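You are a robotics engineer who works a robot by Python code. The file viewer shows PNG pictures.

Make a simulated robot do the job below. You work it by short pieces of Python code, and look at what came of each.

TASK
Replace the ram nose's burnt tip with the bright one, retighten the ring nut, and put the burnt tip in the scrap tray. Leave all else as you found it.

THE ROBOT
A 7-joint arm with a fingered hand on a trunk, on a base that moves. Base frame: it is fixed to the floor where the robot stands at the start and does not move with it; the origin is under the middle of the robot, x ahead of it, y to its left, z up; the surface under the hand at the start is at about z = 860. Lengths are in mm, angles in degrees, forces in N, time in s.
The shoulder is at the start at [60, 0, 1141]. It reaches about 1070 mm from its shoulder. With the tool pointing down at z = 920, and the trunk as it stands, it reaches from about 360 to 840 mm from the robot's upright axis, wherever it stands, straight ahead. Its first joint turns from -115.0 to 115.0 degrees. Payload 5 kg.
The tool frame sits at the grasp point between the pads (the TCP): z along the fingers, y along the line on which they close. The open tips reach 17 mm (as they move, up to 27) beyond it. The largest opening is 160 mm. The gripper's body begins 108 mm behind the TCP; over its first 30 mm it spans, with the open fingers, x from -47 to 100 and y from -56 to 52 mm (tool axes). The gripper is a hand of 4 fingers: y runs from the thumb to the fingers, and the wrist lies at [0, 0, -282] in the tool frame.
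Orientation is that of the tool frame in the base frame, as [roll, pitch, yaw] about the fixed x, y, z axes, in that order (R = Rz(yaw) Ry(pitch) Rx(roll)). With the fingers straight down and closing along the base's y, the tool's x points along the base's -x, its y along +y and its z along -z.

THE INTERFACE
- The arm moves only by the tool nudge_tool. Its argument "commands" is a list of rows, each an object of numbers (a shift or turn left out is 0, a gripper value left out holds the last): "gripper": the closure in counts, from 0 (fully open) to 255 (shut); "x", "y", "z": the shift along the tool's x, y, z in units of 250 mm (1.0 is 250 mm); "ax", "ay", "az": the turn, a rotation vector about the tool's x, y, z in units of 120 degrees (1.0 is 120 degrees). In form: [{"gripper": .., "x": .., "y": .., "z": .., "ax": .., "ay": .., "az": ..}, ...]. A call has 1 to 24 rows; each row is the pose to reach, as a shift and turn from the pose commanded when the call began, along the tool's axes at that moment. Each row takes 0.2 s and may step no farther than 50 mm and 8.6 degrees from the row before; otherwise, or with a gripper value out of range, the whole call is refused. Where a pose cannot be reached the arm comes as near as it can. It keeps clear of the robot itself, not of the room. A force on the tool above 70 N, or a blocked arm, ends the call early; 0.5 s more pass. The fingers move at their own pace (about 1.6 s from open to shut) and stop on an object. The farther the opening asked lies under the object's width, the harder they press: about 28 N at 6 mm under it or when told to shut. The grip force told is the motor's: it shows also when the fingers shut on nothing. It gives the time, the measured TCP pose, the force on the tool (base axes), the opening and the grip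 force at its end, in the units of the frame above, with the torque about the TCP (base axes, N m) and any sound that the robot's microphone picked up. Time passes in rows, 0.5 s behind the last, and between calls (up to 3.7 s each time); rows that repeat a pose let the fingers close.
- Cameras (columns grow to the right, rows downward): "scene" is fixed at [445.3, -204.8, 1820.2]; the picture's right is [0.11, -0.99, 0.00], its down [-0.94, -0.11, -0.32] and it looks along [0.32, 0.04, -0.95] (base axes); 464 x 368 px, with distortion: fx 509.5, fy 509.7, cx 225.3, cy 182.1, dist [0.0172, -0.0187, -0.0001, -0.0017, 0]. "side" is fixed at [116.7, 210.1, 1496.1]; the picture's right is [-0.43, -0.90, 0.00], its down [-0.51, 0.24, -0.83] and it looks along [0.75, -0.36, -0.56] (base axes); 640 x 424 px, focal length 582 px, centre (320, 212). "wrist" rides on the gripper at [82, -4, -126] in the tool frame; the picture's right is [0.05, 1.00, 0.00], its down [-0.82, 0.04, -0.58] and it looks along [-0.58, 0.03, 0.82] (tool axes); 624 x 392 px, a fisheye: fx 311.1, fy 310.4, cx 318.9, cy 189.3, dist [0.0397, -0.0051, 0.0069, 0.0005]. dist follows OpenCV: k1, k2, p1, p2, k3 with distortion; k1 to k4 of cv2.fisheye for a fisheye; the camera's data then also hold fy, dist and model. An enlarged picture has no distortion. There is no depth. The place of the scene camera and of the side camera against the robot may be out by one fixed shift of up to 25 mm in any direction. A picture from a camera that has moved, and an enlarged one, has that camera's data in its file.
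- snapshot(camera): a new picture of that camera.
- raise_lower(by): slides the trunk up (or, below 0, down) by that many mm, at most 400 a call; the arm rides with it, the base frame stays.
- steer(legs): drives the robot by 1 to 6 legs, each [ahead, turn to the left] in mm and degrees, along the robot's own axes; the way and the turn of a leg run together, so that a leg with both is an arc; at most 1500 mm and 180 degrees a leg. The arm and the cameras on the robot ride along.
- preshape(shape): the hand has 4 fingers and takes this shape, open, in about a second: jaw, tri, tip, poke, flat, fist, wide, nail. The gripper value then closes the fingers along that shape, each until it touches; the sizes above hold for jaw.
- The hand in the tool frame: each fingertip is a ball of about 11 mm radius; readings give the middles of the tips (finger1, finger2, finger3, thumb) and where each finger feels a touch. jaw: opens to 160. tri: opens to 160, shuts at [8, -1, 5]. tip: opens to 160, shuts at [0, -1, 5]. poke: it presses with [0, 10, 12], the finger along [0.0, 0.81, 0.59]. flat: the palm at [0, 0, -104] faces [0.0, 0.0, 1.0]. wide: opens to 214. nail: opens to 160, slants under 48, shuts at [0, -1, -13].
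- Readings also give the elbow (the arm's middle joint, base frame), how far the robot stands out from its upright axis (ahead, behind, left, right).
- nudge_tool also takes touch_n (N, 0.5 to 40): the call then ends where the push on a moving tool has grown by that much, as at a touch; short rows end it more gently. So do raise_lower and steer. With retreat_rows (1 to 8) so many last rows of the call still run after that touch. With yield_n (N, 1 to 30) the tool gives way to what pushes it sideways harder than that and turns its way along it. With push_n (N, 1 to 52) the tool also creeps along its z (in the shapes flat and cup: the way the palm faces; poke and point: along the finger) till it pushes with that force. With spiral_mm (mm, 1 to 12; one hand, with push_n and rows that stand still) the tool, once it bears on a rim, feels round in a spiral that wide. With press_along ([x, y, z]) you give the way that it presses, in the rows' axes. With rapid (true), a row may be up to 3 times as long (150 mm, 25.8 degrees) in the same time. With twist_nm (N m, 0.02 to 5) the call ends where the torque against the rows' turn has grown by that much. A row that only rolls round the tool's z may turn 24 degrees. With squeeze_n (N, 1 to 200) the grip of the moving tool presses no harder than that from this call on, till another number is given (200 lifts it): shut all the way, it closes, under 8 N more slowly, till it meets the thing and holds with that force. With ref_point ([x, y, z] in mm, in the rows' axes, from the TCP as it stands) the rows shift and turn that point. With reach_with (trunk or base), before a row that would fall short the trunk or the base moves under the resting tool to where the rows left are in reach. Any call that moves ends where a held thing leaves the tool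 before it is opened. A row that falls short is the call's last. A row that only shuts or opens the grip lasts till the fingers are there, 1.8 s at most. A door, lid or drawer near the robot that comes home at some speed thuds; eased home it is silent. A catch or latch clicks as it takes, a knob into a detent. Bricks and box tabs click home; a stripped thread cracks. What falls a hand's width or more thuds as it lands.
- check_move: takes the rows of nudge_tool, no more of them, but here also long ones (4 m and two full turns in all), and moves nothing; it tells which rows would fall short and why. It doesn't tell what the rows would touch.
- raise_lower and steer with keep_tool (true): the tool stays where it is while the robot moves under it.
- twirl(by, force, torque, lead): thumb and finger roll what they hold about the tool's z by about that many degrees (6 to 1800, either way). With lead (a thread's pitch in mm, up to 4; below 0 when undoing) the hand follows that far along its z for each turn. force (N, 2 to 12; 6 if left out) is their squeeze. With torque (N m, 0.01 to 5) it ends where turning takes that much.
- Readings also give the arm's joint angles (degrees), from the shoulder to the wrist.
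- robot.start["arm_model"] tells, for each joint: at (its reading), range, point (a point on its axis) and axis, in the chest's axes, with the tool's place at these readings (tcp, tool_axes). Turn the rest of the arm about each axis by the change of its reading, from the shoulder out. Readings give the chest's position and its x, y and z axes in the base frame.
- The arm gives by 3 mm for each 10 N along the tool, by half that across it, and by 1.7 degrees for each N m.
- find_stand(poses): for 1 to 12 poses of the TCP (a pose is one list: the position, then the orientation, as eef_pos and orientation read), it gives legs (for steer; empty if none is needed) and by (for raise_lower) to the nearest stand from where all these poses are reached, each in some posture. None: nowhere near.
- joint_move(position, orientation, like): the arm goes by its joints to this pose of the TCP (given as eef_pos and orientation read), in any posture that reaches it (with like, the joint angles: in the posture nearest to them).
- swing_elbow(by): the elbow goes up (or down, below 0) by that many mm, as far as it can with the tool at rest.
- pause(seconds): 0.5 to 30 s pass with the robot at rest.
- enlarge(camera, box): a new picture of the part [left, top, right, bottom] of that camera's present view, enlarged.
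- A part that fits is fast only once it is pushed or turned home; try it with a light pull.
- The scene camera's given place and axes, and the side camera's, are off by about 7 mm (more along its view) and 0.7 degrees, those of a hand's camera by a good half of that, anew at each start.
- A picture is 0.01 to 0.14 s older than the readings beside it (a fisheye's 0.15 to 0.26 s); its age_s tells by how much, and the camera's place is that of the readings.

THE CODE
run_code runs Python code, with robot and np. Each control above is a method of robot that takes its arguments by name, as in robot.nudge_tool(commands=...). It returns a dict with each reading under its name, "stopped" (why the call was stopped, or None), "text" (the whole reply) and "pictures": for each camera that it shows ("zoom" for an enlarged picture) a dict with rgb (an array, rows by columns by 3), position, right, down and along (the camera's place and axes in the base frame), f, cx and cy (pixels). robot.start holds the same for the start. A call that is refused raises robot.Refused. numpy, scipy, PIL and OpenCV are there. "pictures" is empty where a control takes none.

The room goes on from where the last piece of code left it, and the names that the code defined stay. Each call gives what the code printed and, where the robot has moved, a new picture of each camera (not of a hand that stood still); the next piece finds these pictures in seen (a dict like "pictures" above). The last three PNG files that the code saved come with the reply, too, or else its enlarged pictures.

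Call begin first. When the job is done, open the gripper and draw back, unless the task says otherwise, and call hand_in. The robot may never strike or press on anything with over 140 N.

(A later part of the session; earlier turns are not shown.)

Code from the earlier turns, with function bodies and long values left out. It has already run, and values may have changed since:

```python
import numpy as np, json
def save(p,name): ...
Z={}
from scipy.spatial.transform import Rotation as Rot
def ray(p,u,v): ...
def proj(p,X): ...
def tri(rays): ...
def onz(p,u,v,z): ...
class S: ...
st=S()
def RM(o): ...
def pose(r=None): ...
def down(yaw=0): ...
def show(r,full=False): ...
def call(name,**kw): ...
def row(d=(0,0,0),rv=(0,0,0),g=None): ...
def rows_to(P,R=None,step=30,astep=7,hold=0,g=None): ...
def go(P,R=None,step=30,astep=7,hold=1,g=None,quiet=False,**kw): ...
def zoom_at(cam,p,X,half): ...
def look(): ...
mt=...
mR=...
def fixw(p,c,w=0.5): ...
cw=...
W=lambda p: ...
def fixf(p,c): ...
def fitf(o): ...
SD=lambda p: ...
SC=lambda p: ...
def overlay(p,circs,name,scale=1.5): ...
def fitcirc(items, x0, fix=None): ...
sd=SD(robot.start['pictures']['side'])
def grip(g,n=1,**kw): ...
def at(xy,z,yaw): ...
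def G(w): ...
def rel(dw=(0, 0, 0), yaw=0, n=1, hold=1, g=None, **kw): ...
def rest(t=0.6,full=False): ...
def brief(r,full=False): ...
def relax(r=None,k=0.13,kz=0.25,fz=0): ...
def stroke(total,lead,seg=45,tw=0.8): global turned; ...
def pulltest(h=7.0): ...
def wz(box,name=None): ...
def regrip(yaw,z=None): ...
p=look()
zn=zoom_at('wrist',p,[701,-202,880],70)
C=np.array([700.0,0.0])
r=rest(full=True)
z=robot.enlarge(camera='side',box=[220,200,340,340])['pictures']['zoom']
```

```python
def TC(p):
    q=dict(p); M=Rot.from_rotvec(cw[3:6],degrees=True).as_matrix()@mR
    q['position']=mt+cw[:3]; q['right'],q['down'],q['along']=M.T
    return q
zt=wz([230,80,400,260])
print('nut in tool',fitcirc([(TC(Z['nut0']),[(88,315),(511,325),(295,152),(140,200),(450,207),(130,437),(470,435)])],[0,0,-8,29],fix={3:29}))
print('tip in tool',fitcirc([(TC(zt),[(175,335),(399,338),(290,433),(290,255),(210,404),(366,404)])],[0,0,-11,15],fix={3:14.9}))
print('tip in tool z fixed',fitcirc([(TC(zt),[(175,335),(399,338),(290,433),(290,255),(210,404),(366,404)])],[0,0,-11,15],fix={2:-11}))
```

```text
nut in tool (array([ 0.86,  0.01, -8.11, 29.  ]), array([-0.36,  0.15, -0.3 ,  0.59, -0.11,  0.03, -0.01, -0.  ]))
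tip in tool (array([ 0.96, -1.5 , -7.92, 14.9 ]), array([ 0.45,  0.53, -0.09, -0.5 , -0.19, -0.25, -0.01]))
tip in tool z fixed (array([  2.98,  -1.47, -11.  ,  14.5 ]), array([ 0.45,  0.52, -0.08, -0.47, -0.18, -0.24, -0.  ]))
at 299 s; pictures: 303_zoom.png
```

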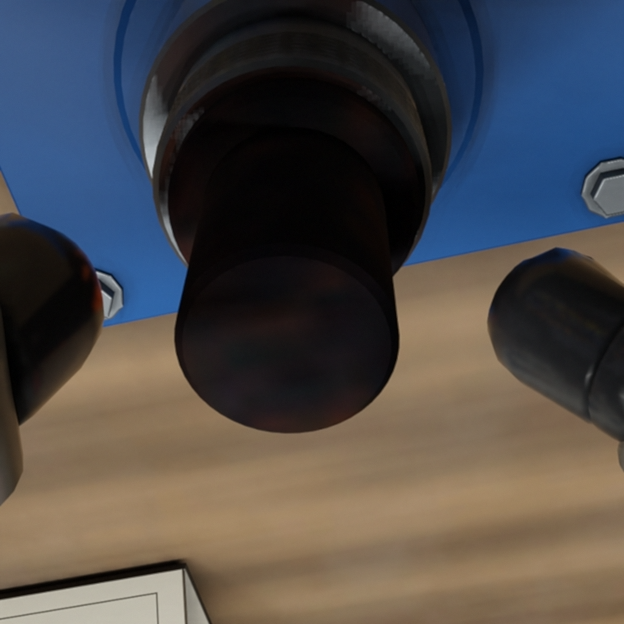

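```python
brief(rel((-2.2,-0.9,0),hold=2))
grip(G(36),2); grip(255,2); r=rest(1.2,True)
zt=wz([230,80,400,260],'a.png')
```

```text
t 299.2 P [699.6, 1.1, 990.1] O [179.9, -0.1, -179.9] F [-0.03, 0.1, -0.31] T [-0.02, -0.04, -0.04] w 55.7 gf 0.1 J7 -104.1   []
clock: 303.1
eef_pos: [701.0, 1.0, 989.5]
orientation: [179.9, -0.1, -179.9]
contact_force: [-0.3, 0.4, -0.1]
mean force: [-0.1, -0.29, -0.02]
wrist_torque: [0.03, 0.0, 0.02]
grip_width: 25.2
grip_force: 27.8
shape: tip
fingertips: [[30.1, 94.7, 4.8], [0.2, 21.9, 5.9], [-30.1, 94.7, 4.8], [-0.1, -24.0, 2.5]]
touch: [-, [-1.1, 15.8, 5.5], -, [0.7, -14.9, 3.2]]
joint angles: [9.9, 39.7, 15.4, 78.5, -31.7, 74.7, -104.1]
elbow: [332.9, -37.5, 1416.0]
trunk travel left (down, up): [-750.0, 240.0]
robot x, y, heading: [2.9, 1.2, -0.2]
stands out: [756.0, 302.0, 345.0, 345.0]
chest position: [0.1, 0.2, 1140.2]
chest axes: [[1.0, 0.0, -0.0002], [0.0, 1.0, 0.0], [0.0002, 0.0, 1.0]]
at 303 s; pictures: scene, wrist, side, a.png
```

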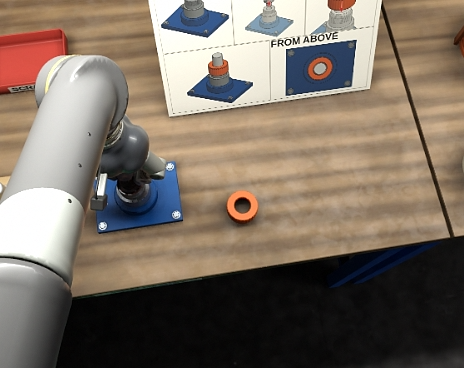

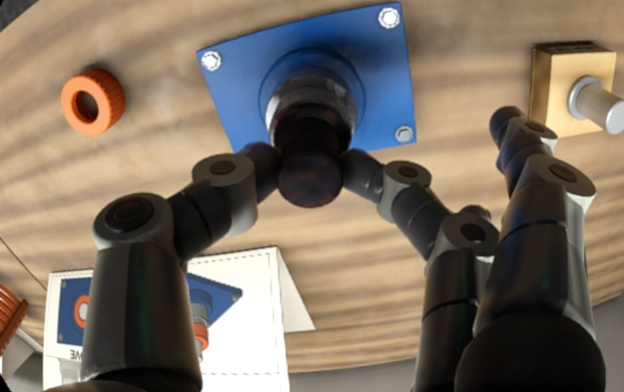

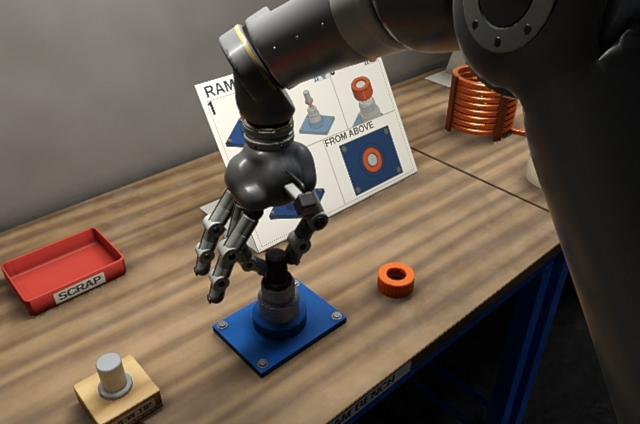

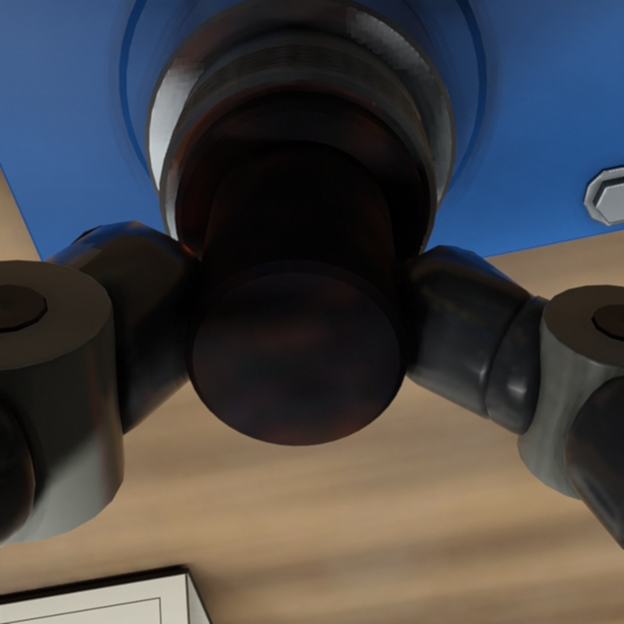

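```python
Z['old_seated']=zt; OLDP=pose()
r=rel((0,0,12),n=6,hold=1,touch_n=12); brief(r); rest()
if not r['stopped']:
    r=rel((0,0,48),n=12,hold=1,touch_n=8); brief(r); rest()
zt=wz([230,80,400,260],'a.png')
zs=robot.enlarge(camera='side',box=[225,195,335,325])['pictures']['zoom']; save(zs,'b.png')
```

```text
t 304.7 P [700.9, -0.6, 1001.8] O [179.9, -0.1, -179.9] F [-0.3, -0.5, -3.9] T [0.0, 0.03, 0.02] w 25.1 gf 27.8 J7 -105.0   ['touch: [-, [-0.5, 14.7, 6.3], -, [0.2, -14.9, 3.1]]']
t 305.3 P [700.9, -0.6, 1001.5] O [179.9, -0.1, -179.9] F [-0.23, 0.08, -3.66] T [-0.02, 0.03, 0.04] w 25.1 gf 28.0 J7 -104.9   ['touch: [-, [-0.2, 15.5, 5.7], -, [0.4, -14.6, 4.7]]']
t 308.1 P [701.3, 0.3, 1048.3] O [179.9, 0.0, -179.9] F [-0.3, -0.5, -2.3] T [0.0, 0.01, 0.04] w 25.1 gf 27.8 J7 -108.1   ['touch: [-, [0.2, 15.3, 6.0], -, [0.7, -15.3, 3.9]]']
t 308.7 P [701.8, 0.3, 1048.7] O [179.9, -0.1, -179.9] F [0.09, -0.04, -3.34] T [-0.02, 0.0, -0.02] w 25.1 gf 27.7 J7 -108.2   ['touch: [-, [-0.1, 15.8, 6.2], -, [0.8, -14.8, 4.0]]']
at 309 s; pictures: scene, wrist, side, a.png, b.png
```

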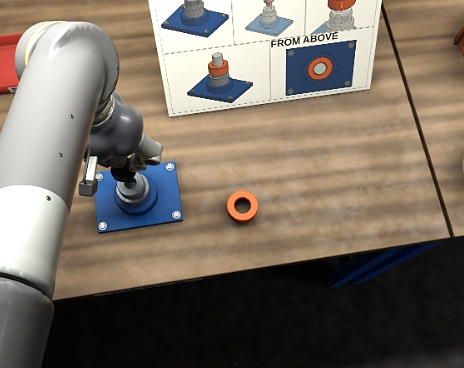

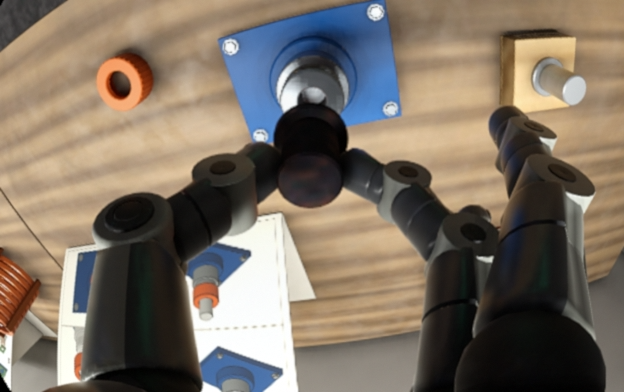

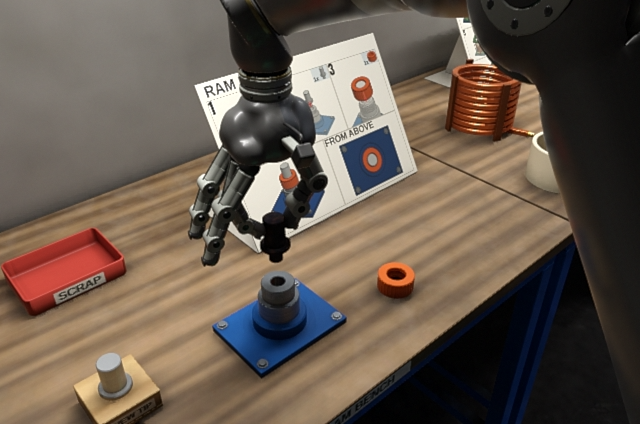

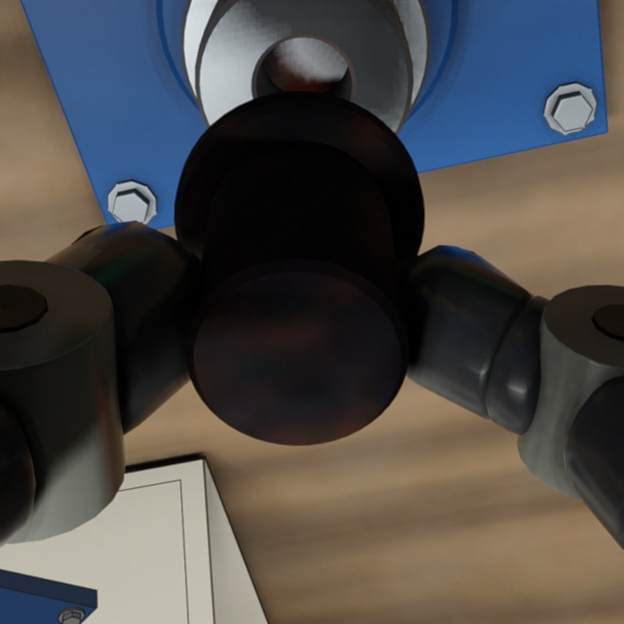

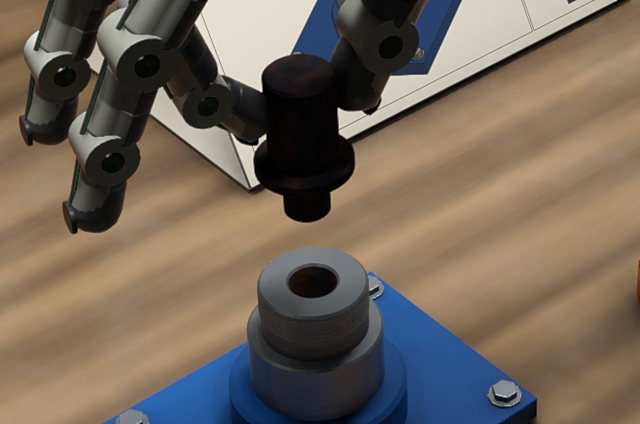

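```python
Z['old_held']=zt
OLDXY=np.array([785,140.])
go(*at(OLDXY,1040,0),step=20,hold=1)
go(*at(OLDXY,935,0),step=20,hold=2)
rest()
r=rel((0,0,-24),n=24,hold=0,touch_n=3); brief(r); rest()
zt=wz([230,80,400,260],'a.png')
u,v=proj(sd,[785,140,895]); print(u,v)
zs=robot.enlarge(camera='side',box=[int(u-55),int(v-55),int(u+55),int(v+45)])['pictures']['zoom']; save(zs,'b.png')
```

```text
{'clock': 311.1, 'stopped': None, 'eef_pos': [781.7, 139.8, 1042.3], 'orientation': [179.9, 0.0, -179.8], 'contact_force': [-0.6, -0.4, -3.4], 'wrist_torque': [0.03, 0.01, -0.01], 'grip_width': 25.1, 'grip_force': 28.0} J [-6.3, 55.6, 12.9, 41.5, -41.8, 100.6, -106.4]
{'clock': 312.7, 'stopped': None, 'eef_pos': [787.6, 142.6, 936.3], 'orientation': [179.9, 0.0, -179.8], 'contact_force': [-0.3, 1.0, -3.9], 'wrist_torque': [0.0, 0.01, 0.01], 'grip_width': 25.1, 'grip_force': 27.8} J [-5.3, 60.5, 14.1, 48.1, -37.9, 86.1, -99.0]
t 313.3 P [787.6, 142.8, 936.5] O [179.9, 0.0, -179.8] F [0.29, 0.26, -3.73] T [-0.02, -0.02, 0.02] w 25.1 gf 28.4 J7 -99.0   ['touch: [-, [-0.2, 15.6, 4.8], -, [1.2, -14.5, 4.0]]']
t 317.0 P [788.4, 142.6, 921.9] O [179.9, 0.0, -179.8] F [0.6, 0.4, -1.0] T [0.0, 0.02, 0.01] w 25.1 gf 28.0 J7 -98.2 STOP stopped in row 16: the force on the tool changed by as much as was asked; the commanded pose now lies on the row's line, as far along as the tool got ['touch: [-, [-0.5, 14.1, 5.8], -, [1.0, -15.5, 4.0]]', "stopped in row 16: the force on the tool changed by as much as was asked; the commanded pose now lies on the row's line, as far along as the tool got"]
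t 317.6 P [789.1, 143.6, 922.2] O [179.9, 0.0, -179.8] F [-0.32, -0.47, -1.95] T [0.0, 0.02, 0.01] w 25.1 gf 27.6 J7 -98.2   ['touch: [-, [-0.4, 14.9, 4.5], -, [0.6, -14.4, 5.1]]']
170.17795393260803 303.0557535840146
at 318 s; pictures: scene, wrist, side, a.png, b.png
```

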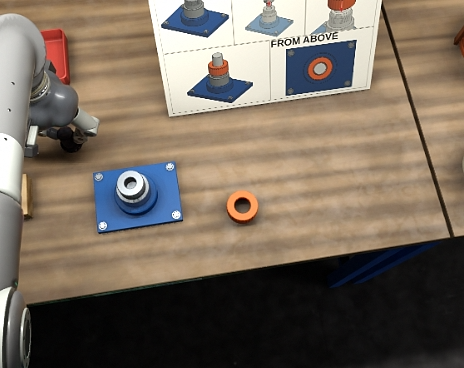

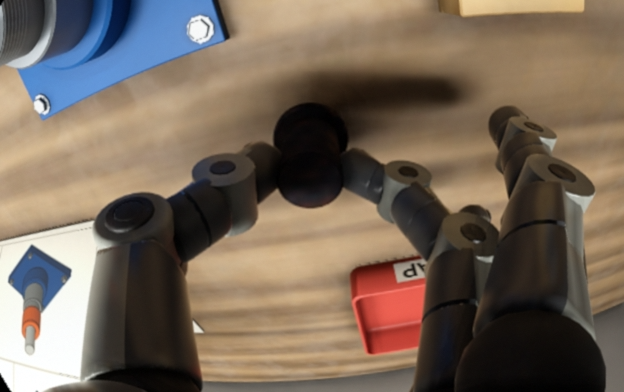

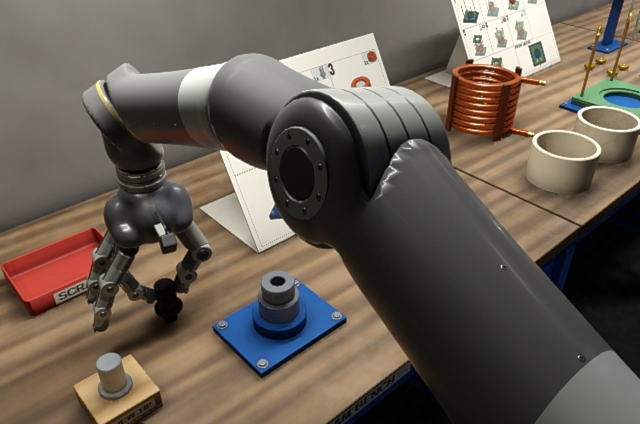

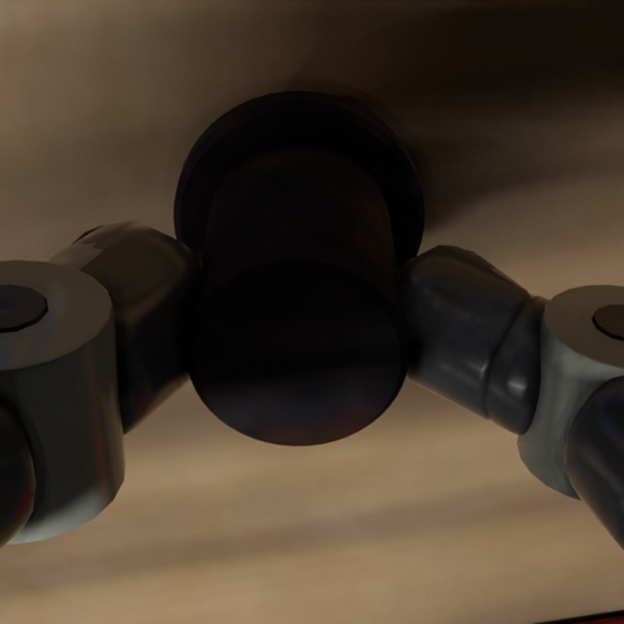

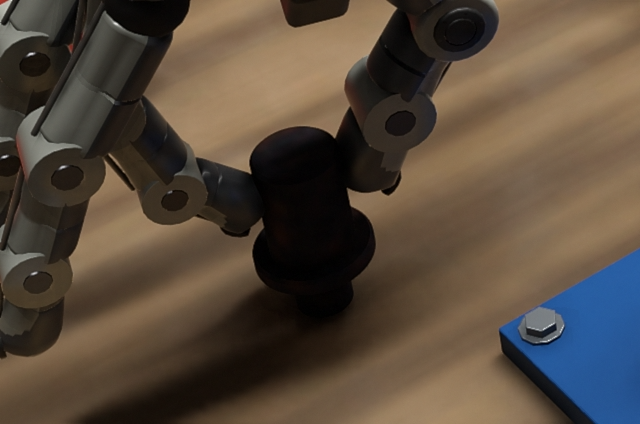

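```python
brief(rel((0,0,-0.6),hold=1)); rest()
OLDP2=pose()
r=grip(G(34),2); rest(1.0)
zt=wz([230,80,400,260],'a.png')
```

```text
t 318.1 P [789.2, 143.6, 922.2] O [179.9, 0.0, -179.8] F [0.0, 0.7, -2.5] T [0.0, 0.03, -0.01] w 25.1 gf 28.7 J7 -98.2   ['touch: [-, [0.0, 15.0, 5.3], -, [1.4, -14.9, 4.4]]']
t 318.7 P [789.2, 143.6, 922.2] O [179.9, 0.0, -179.8] F [0.14, -0.25, -1.98] T [-0.02, 0.01, -0.01] w 25.1 gf 28.0 J7 -98.2   ['touch: [-, [0.2, 15.1, 5.9], -, [0.4, -14.8, 4.1]]']
t 320.9 P [788.5, 145.0, 920.3] O [179.9, 0.1, -179.8] F [-0.14, -0.19, -0.02] T [0.02, -0.01, -0.01] w 32.0 gf 0.1 J7 -98.1   []
at 321 s; pictures: scene, wrist, side, a.png
```

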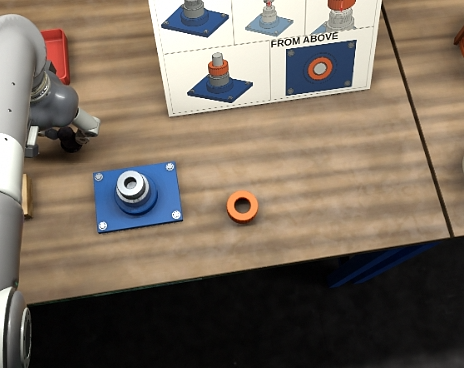

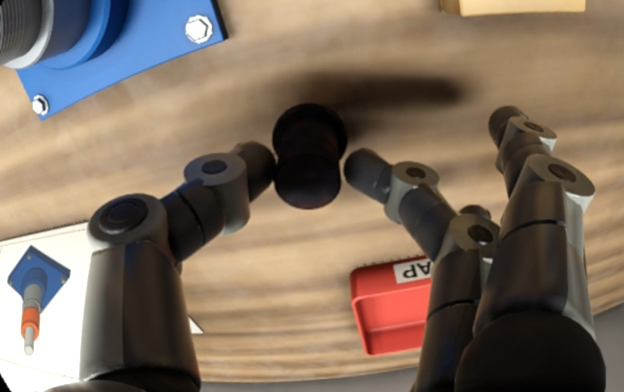

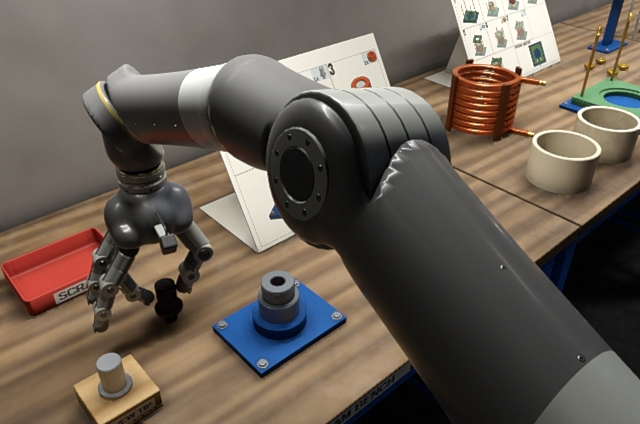

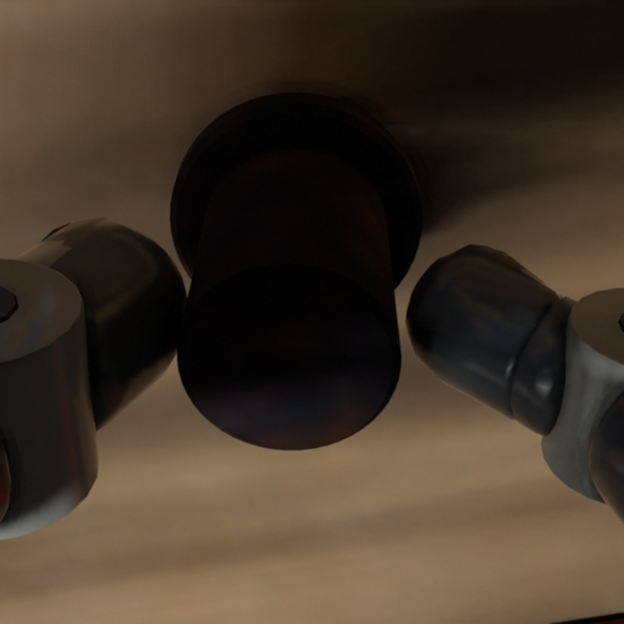

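```python
grip(G(55),2); rest(0.8)
brief(rel((0,0,70),n=7,hold=1))
def settle(xy,z,yaw,tol=0.8,n=3):
    for i in range(n):
        call('pause',seconds=0.5)
        P,R=at(xy,z,yaw); e=P-pose()[0]
        if np.abs(e).max()<tol: break
        go(P-0.25*e,R,hold=1,quiet=True)
    brief(st.r)
NXY=np.array([662.5,239.0])
go(*at(NXY,1000,0),step=25,hold=2)
p=look(); zb=zoom_at('wrist',p,[662.5,239,925],55); save(zb,'b.png')
go(*at(NXY,933,0),step=10,hold=2,touch_n=5)
settle(NXY,933,0)
zt=wz([230,80,400,260],'a.png')
```

```text
t 322.9 P [788.5, 145.0, 920.3] O [179.9, 0.1, -179.8] F [0.11, -0.11, -0.26] T [0.01, -0.02, 0.01] w 54.9 gf 0.0 J7 -98.1   []
t 324.7 P [786.3, 142.4, 990.8] O [179.9, 0.1, -179.8] F [1.0, 0.6, 0.8] T [-0.03, -0.02, 0.06] w 54.5 gf 0.0 J7 -102.7   []
{'clock': 326.6, 'stopped': None, 'eef_pos': [662.6, 241.7, 1000.3], 'orientation': [-180.0, -0.1, 179.7], 'contact_force': [0.3, 0.4, -0.4], 'wrist_torque': [0.02, 0.01, -0.01], 'grip_width': 54.5, 'grip_force': 0.1} J [-11.5, 40.5, 16.5, 75.7, -33.7, 77.4, -82.3]
{'clock': 330.5, 'stopped': None, 'eef_pos': [665.9, 239.5, 931.7], 'orientation': [-180.0, 0.3, -179.8], 'contact_force': [0.2, -0.1, 0.1], 'wrist_torque': [0.0, 0.0, 0.02], 'grip_width': 54.5, 'grip_force': 0.2} J [-11.3, 45.0, 16.3, 78.7, -32.4, 68.0, -78.5]
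t 334.0 P [663.9, 240.0, 933.2] O [-179.9, 0.0, -179.7] F [0.6, -0.2, 0.1] T [0.0, 0.02, -0.01] w 54.5 gf 0.0 J7 -78.9   []
at 334 s; pictures: scene, wrist, side, b.png, a.png
```

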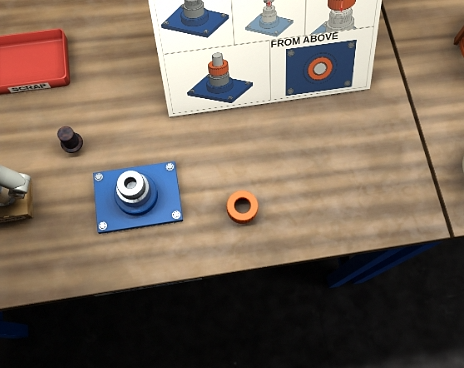

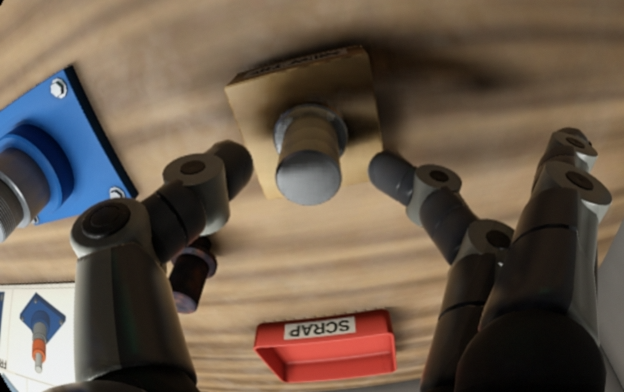

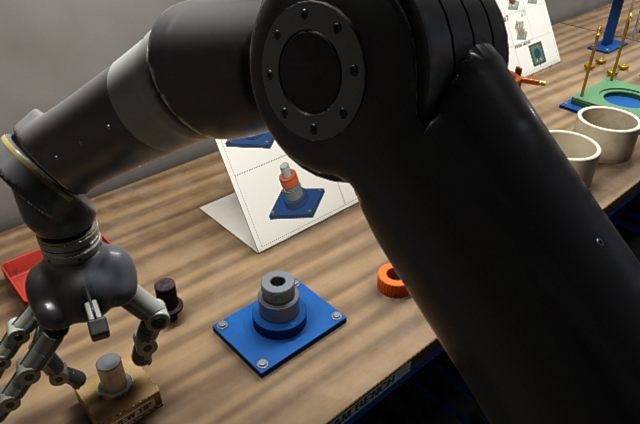

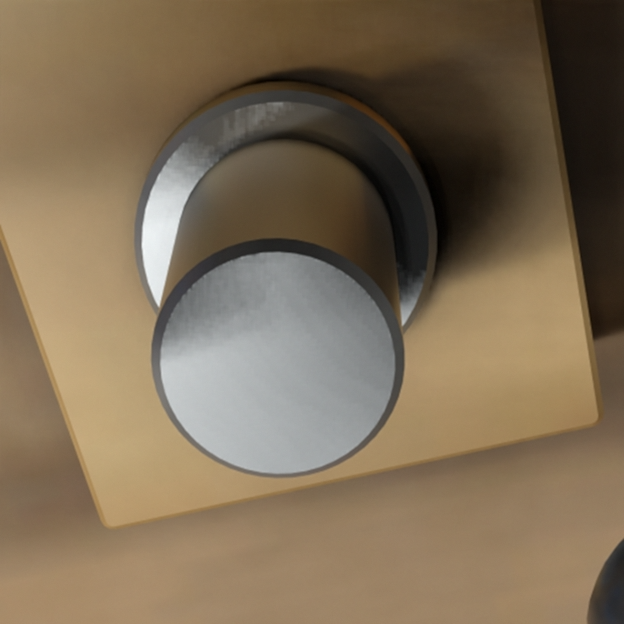

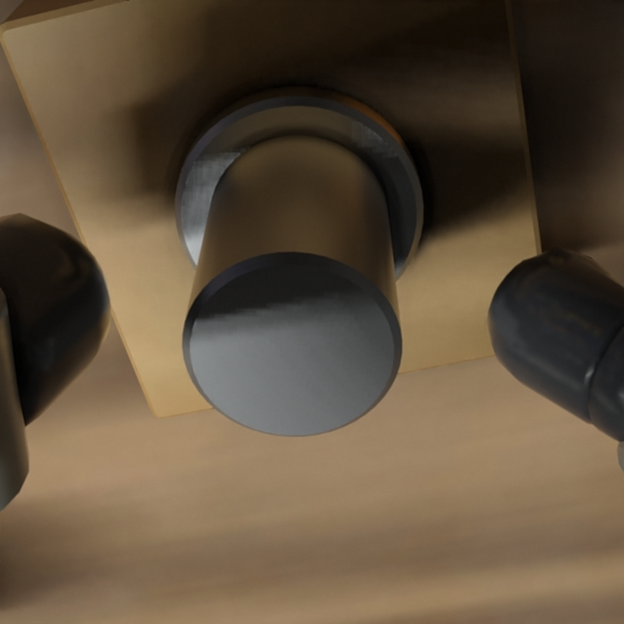

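```python
brief(rel((-0.9,-0.4,0),hold=2))
grip(G(36),2); grip(255,2); r=rest(1.2)
zt=wz([230,80,400,260],'a.png')
r=rel((0,0,12),n=6,hold=1,touch_n=10); brief(r); rest()
if not r['stopped']:
    r=rel((0,0,40),n=10,hold=1,touch_n=6); brief(r); rest()
zt=wz([230,80,400,260],'b.png')
```

```text
t 334.7 P [661.1, 240.2, 934.4] O [-179.9, 0.0, -179.7] F [-0.19, -0.27, -0.21] T [0.0, 0.0, -0.01] w 54.5 gf 0.1 J7 -78.7   []
t 338.9 P [660.9, 239.8, 932.6] O [-179.9, 0.0, -179.7] F [-0.1, -0.66, -0.12] T [0.0, 0.0, -0.01] w 24.7 gf 28.1 J7 -78.7   ['touch: [-, [0.3, 15.6, 6.4], -, [0.9, -13.0, 3.8]]']
t 340.5 P [660.3, 238.0, 946.6] O [-179.8, 0.0, -179.6] F [-0.4, 0.1, -4.0] T [0.0, -0.03, 0.02] w 24.7 gf 28.5 J7 -79.5   ['touch: [-, [0.4, 14.9, 6.3], -, [0.3, -13.8, 3.9]]']
t 341.1 P [660.3, 238.1, 946.5] O [-180.0, 0.0, -179.6] F [-0.3, -0.44, -3.29] T [-0.02, -0.01, 0.0] w 24.7 gf 28.5 J7 -79.5   ['touch: [-, [0.3, 14.9, 6.0], -, [1.1, -13.9, 4.7]]']
t 343.8 P [661.7, 238.7, 986.1] O [-180.0, 0.0, -179.6] F [-0.5, 0.1, -3.1] T [0.0, 0.0, 0.0] w 24.7 gf 28.2 J7 -82.0   ['touch: [-, [-0.4, 14.6, 6.2], -, [1.0, -13.3, 4.9]]']
t 344.4 P [661.7, 238.8, 985.9] O [-180.0, 0.0, -179.6] F [-0.42, -0.3, -3.79] T [0.02, -0.01, 0.02] w 24.7 gf 27.9 J7 -82.0   ['touch: [-, [-0.5, 14.3, 6.0], -, [0.6, -13.7, 4.3]]']
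at 344 s; pictures: scene, wrist, side, a.png, b.png
```

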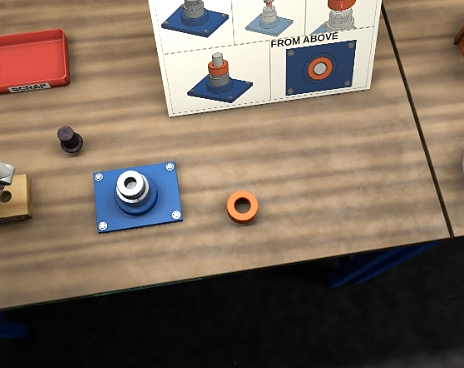

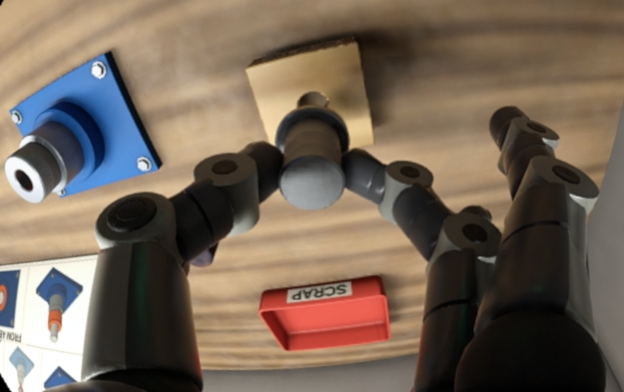

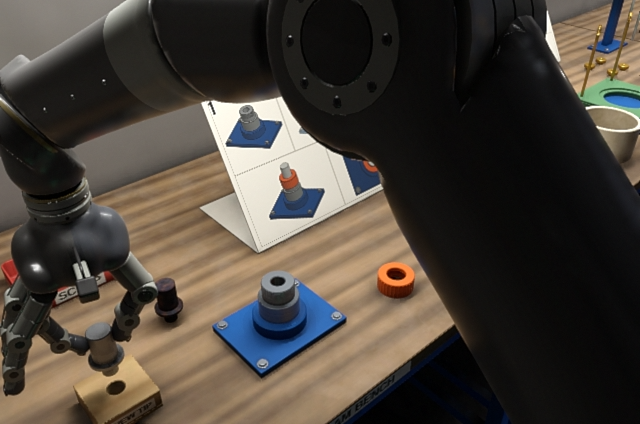

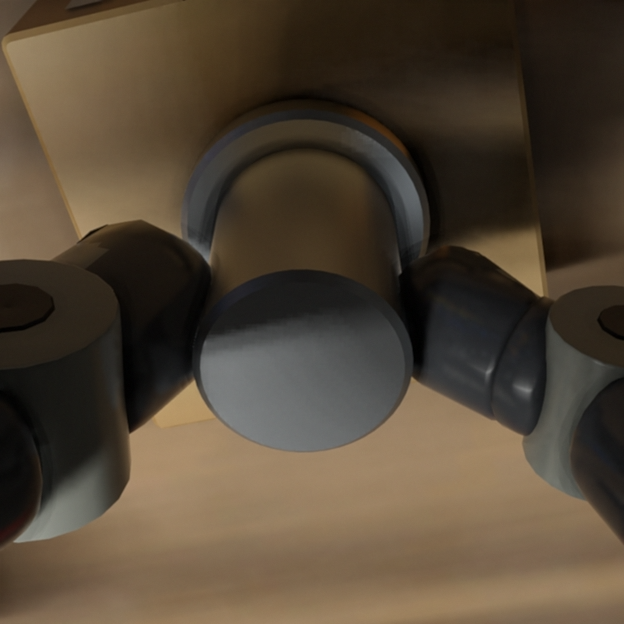

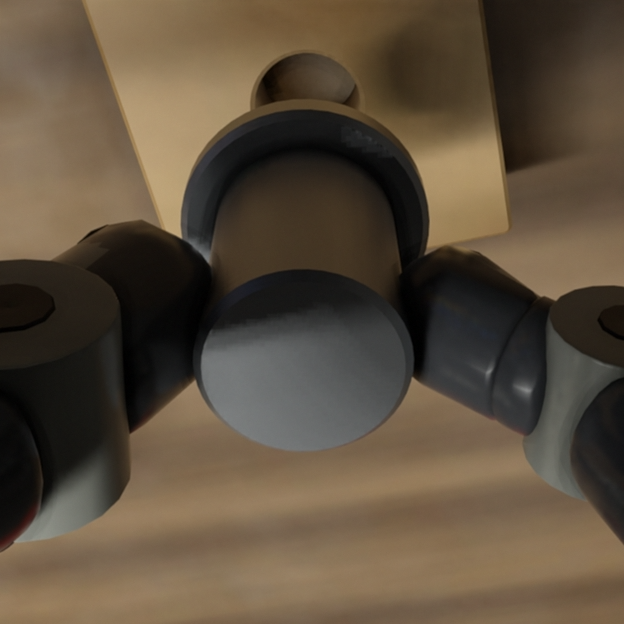

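```python
go([662,239,1050],down(0),step=20)
go([699.6,-0.2,1050],down(0),step=20,hold=2)
rest()
PIN=np.array([0,0,0.])
go([699.6,-0.2,1022],down(0),step=7,hold=2,touch_n=4)
settle([699.6,-0.2],1022,0)
rest()
zt=wz([230,50,400,220],'a.png')
zs=robot.enlarge(camera='side',box=[238,225,318,305])['pictures']['zoom']; save(zs,'b.png')
zc=robot.enlarge(camera='scene',box=[95,150,165,215])['pictures']['zoom']; save(zc,'c.png')
```

```text
{'clock': 345.8, 'stopped': None, 'eef_pos': [662.2, 235.7, 1049.8], 'orientation': [-179.9, 0.1, 179.9], 'contact_force': [0.6, -0.4, -3.3], 'wrist_torque': [0.03, 0.02, 0.0], 'grip_width': 24.7, 'grip_force': 27.9} J [-11.3, 37.6, 16.5, 73.0, -35.0, 84.0, -86.0]
{'clock': 349.0, 'stopped': None, 'eef_pos': [697.8, 4.2, 1049.6], 'orientation': [-180.0, 0.0, 179.9], 'contact_force': [-0.1, 0.8, -2.9], 'wrist_torque': [0.05, 0.03, 0.0], 'grip_width': 24.7, 'grip_force': 28.1} J [8.6, 36.0, 13.9, 75.3, -32.3, 82.5, -107.8]
t 349.6 P [697.8, 4.0, 1049.7] O [-180.0, 0.0, 179.9] F [0.14, 0.04, -3.63] T [0.02, -0.02, 0.0] w 24.7 gf 27.9 J7 -107.8   ['touch: [-, [-0.1, 14.5, 6.8], -, [0.6, -14.0, 3.5]]']
{'clock': 351.2, 'stopped': None, 'eef_pos': [701.4, -1.1, 1020.7], 'orientation': [-180.0, 0.0, 179.8], 'contact_force': [-1.0, -0.1, -3.5], 'wrist_torque': [0.02, 0.0, 0.0], 'grip_width': 24.7, 'grip_force': 27.4} J [9.0, 37.8, 13.9, 76.7, -31.5, 78.7, -106.5]
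t 353.7 P [699.4, -0.3, 1021.7] O [179.9, 0.1, -179.6] F [0.06, -0.15, -3.37] T [0.01, 0.04, -0.01] w 24.7 gf 27.9 J7 -106.7   ['touch: [-, [0.2, 14.9, 5.7], -, [0.7, -14.3, 3.3]]']
t 354.3 P [699.4, -0.3, 1021.7] O [179.9, 0.1, -179.6] F [-0.17, 0.22, -3.1] T [0.02, 0.0, 0.0] w 24.7 gf 27.9 J7 -106.7   ['touch: [-, [0.1, 15.0, 6.2], -, [1.6, -14.3, 4.6]]']
at 354 s; pictures: scene, wrist, side, a.png, b.png, c.png
```

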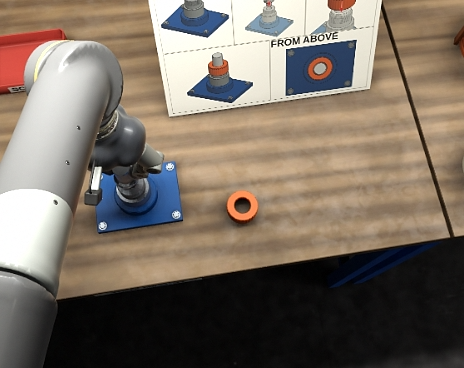

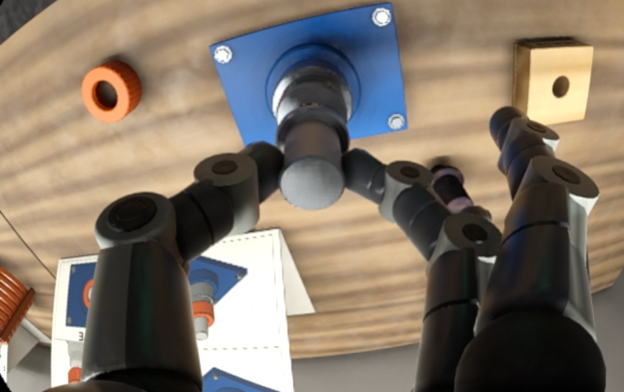

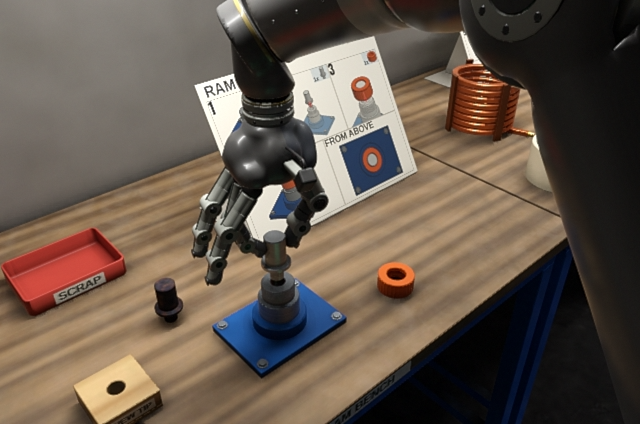

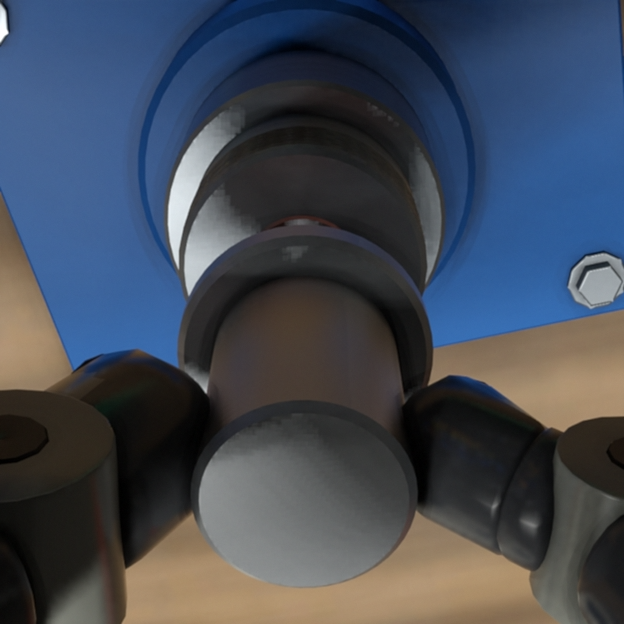

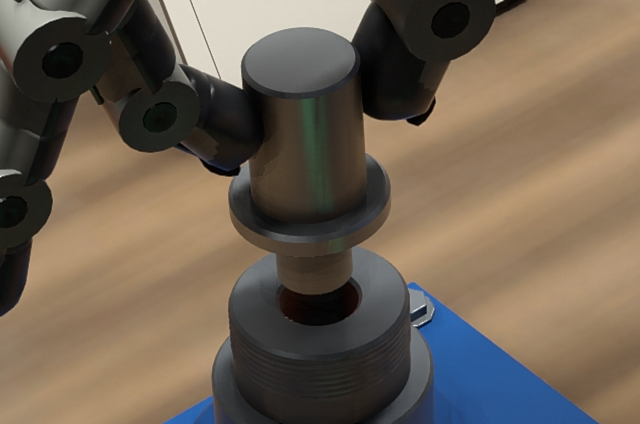

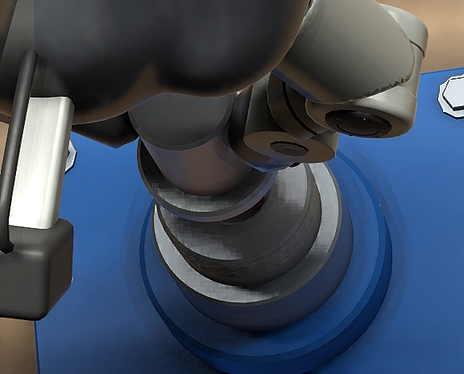

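```python
brief(rel((0,-0.6,-3),n=2,hold=1))
r=rel((0,0,-16),n=16,hold=1,touch_n=5); brief(r); rest()
if not r['stopped']:
    d,F=relax()
    r=rel((d[0],d[1],-18),n=18,hold=1,touch_n=6); brief(r); rest()
zt=wz([230,80,400,260],'a.png')
zs=robot.enlarge(camera='side',box=[230,230,330,340])['pictures']['zoom']; save(zs,'b.png')
```

```text
t 355.1 P [698.9, -0.8, 1018.8] O [179.9, 0.0, -179.6] F [0.3, 0.0, -4.2] T [0.0, 0.02, -0.01] w 24.7 gf 27.7 J7 -106.6   ['touch: [-, [0.0, 15.1, 5.7], -, [1.6, -13.8, 4.3]]']
t 358.9 P [698.6, 0.5, 1003.1] O [179.9, 0.1, -179.6] F [-0.2, 0.5, -3.3] T [0.0, 0.01, 0.0] w 24.7 gf 28.1 J7 -105.5   ['touch: [-, [0.1, 14.9, 5.9], -, [1.5, -14.0, 3.9]]']
t 359.5 P [698.7, 0.4, 1003.1] O [179.9, 0.1, -179.6] F [0.46, -0.27, -3.14] T [-0.05, 0.02, 0.01] w 24.6 gf 28.4 J7 -105.5   ['touch: [-, [-0.5, 15.1, 5.9], -, [0.5, -13.8, 4.3]]']
t 364.1 P [699.2, -0.1, 989.9] O [179.8, 0.1, -179.6] F [-0.5, 0.5, -1.5] T [0.05, 0.01, -0.02] w 24.9 gf 28.0 J7 -104.8 STOP stopped in row 18: the force on the tool changed by as much as was asked; the commanded pose now lies on the row's line, as far along as the tool got ['touch: [-, [-0.3, 15.4, 5.8], -, [1.3, -14.3, 3.4]]', "stopped in row 18: the force on the tool changed by as much as was asked; the commanded pose now lies on the row's line, as far along as the tool got"]
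t 364.6 P [699.3, -0.1, 989.9] O [179.8, 0.1, -179.6] F [0.13, 0.25, -1.21] T [0.04, 0.0, 0.02] w 24.9 gf 27.9 J7 -104.8   ['touch: [-, [0.6, 14.7, 7.0], -, [1.0, -14.5, 3.5]]']
at 365 s; pictures: scene, wrist, side, a.png, b.png
```

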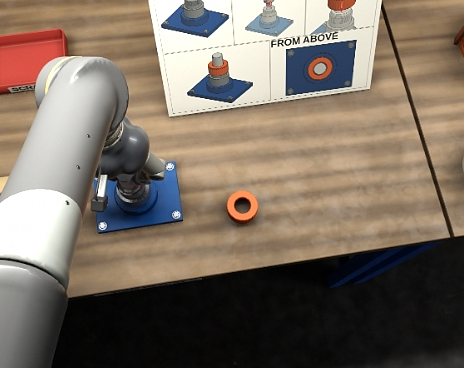

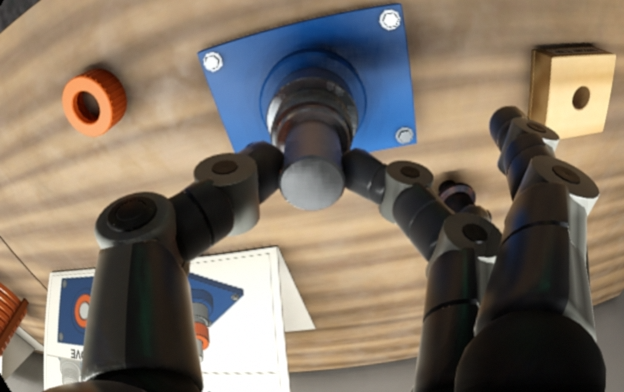

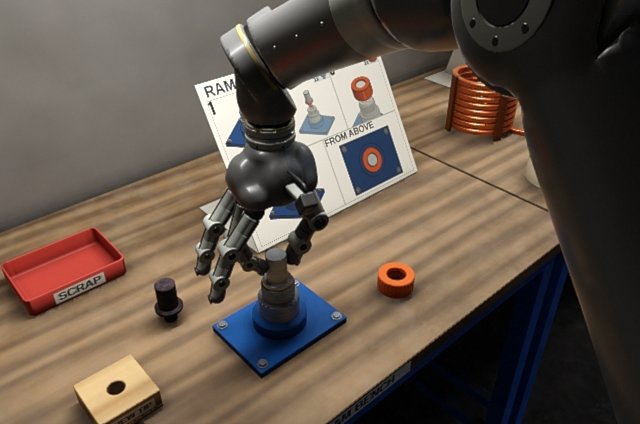

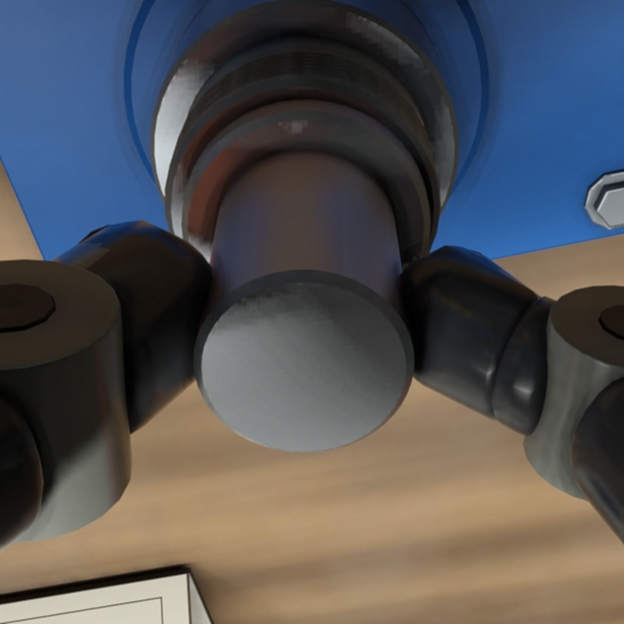

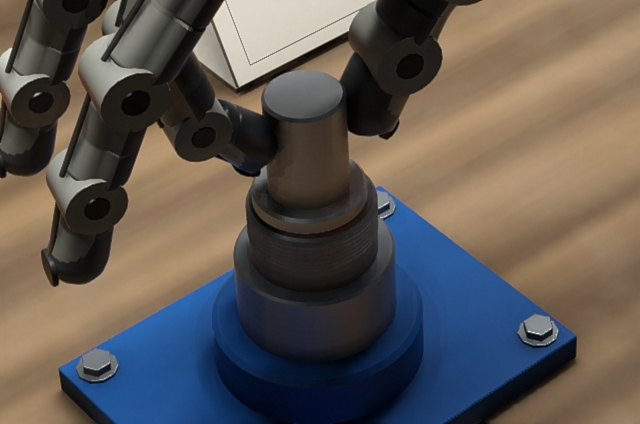

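```python
grip(G(36),2); grip(G(55),2); rest()
brief(rel((0,0,70),n=7,hold=1))
NUTXY=np.array([700.8,-201.4])
go([700,-200,1055],down(0),step=25,hold=1)
call('preshape',shape='jaw'); grip(G(80),2)
PIN=np.array([0,-0.3,0])
zs=robot.enlarge(camera='side',box=[230,230,330,340])['pictures']['zoom']; save(zs,'b.png'); Z['newtip_side']=zs
go(*at(NUTXY,915,0),step=20,hold=2)
settle(NUTXY,915,0)
r=go(*at(NUTXY,884,0),step=6,hold=2,touch_n=4)
rest()
zt=wz([230,80,400,260],'a.png')
```

```text
t 367.8 P [699.4, -0.1, 989.8] O [179.9, 0.1, -179.6] F [0.17, 0.36, -0.09] T [0.01, -0.01, 0.06] w 54.9 gf 0.0 J7 -104.7   []
t 369.5 P [698.0, 2.2, 1061.4] O [179.9, 0.2, -179.6] F [0.4, 0.0, -0.5] T [-0.01, -0.02, 0.01] w 54.9 gf 0.0 J7 -109.3   []
{'clock': 371.8, 'stopped': None, 'eef_pos': [698.9, -200.9, 1053.2], 'orientation': [179.9, 0.0, -179.9], 'contact_force': [-0.7, 0.2, -0.6], 'wrist_torque': [-0.01, 0.0, -0.01], 'grip_width': 55.3, 'grip_force': 0.1} J [23.9, 41.0, 11.0, 65.8, -33.1, 87.9, -129.2]
{'clock': 376.7, 'stopped': None, 'eef_pos': [700.0, -200.9, 915.8], 'orientation': [180.0, -0.2, 179.9], 'contact_force': [0.3, -0.1, -0.3], 'wrist_torque': [-0.01, -0.04, -0.04], 'grip_width': 80.4, 'grip_force': 0.0} J [24.1, 48.9, 11.3, 72.9, -29.1, 69.7, -120.6]
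t 377.2 P [700.3, -201.0, 915.7] O [179.9, -0.2, 179.9] F [-0.28, 0.18, -0.16] T [0.01, -0.02, -0.03] w 80.4 gf 0.1 J7 -120.6   []
{'clock': 379.0, 'stopped': None, 'eef_pos': [700.5, -200.6, 884.7], 'orientation': [179.9, -0.2, 179.9], 'contact_force': [0.0, -0.5, -0.4], 'wrist_torque': [0.0, -0.01, -0.04], 'grip_width': 80.4, 'grip_force': 0.0} J [24.1, 51.4, 11.2, 73.3, -28.6, 66.2, -119.2]
t 379.6 P [700.6, -200.6, 884.7] O [179.9, -0.2, 179.9] F [-0.4, 0.04, 0.13] T [-0.01, -0.03, 0.02] w 80.4 gf 0.1 J7 -119.2   []
at 380 s; pictures: scene, wrist, side, b.png, a.png
```

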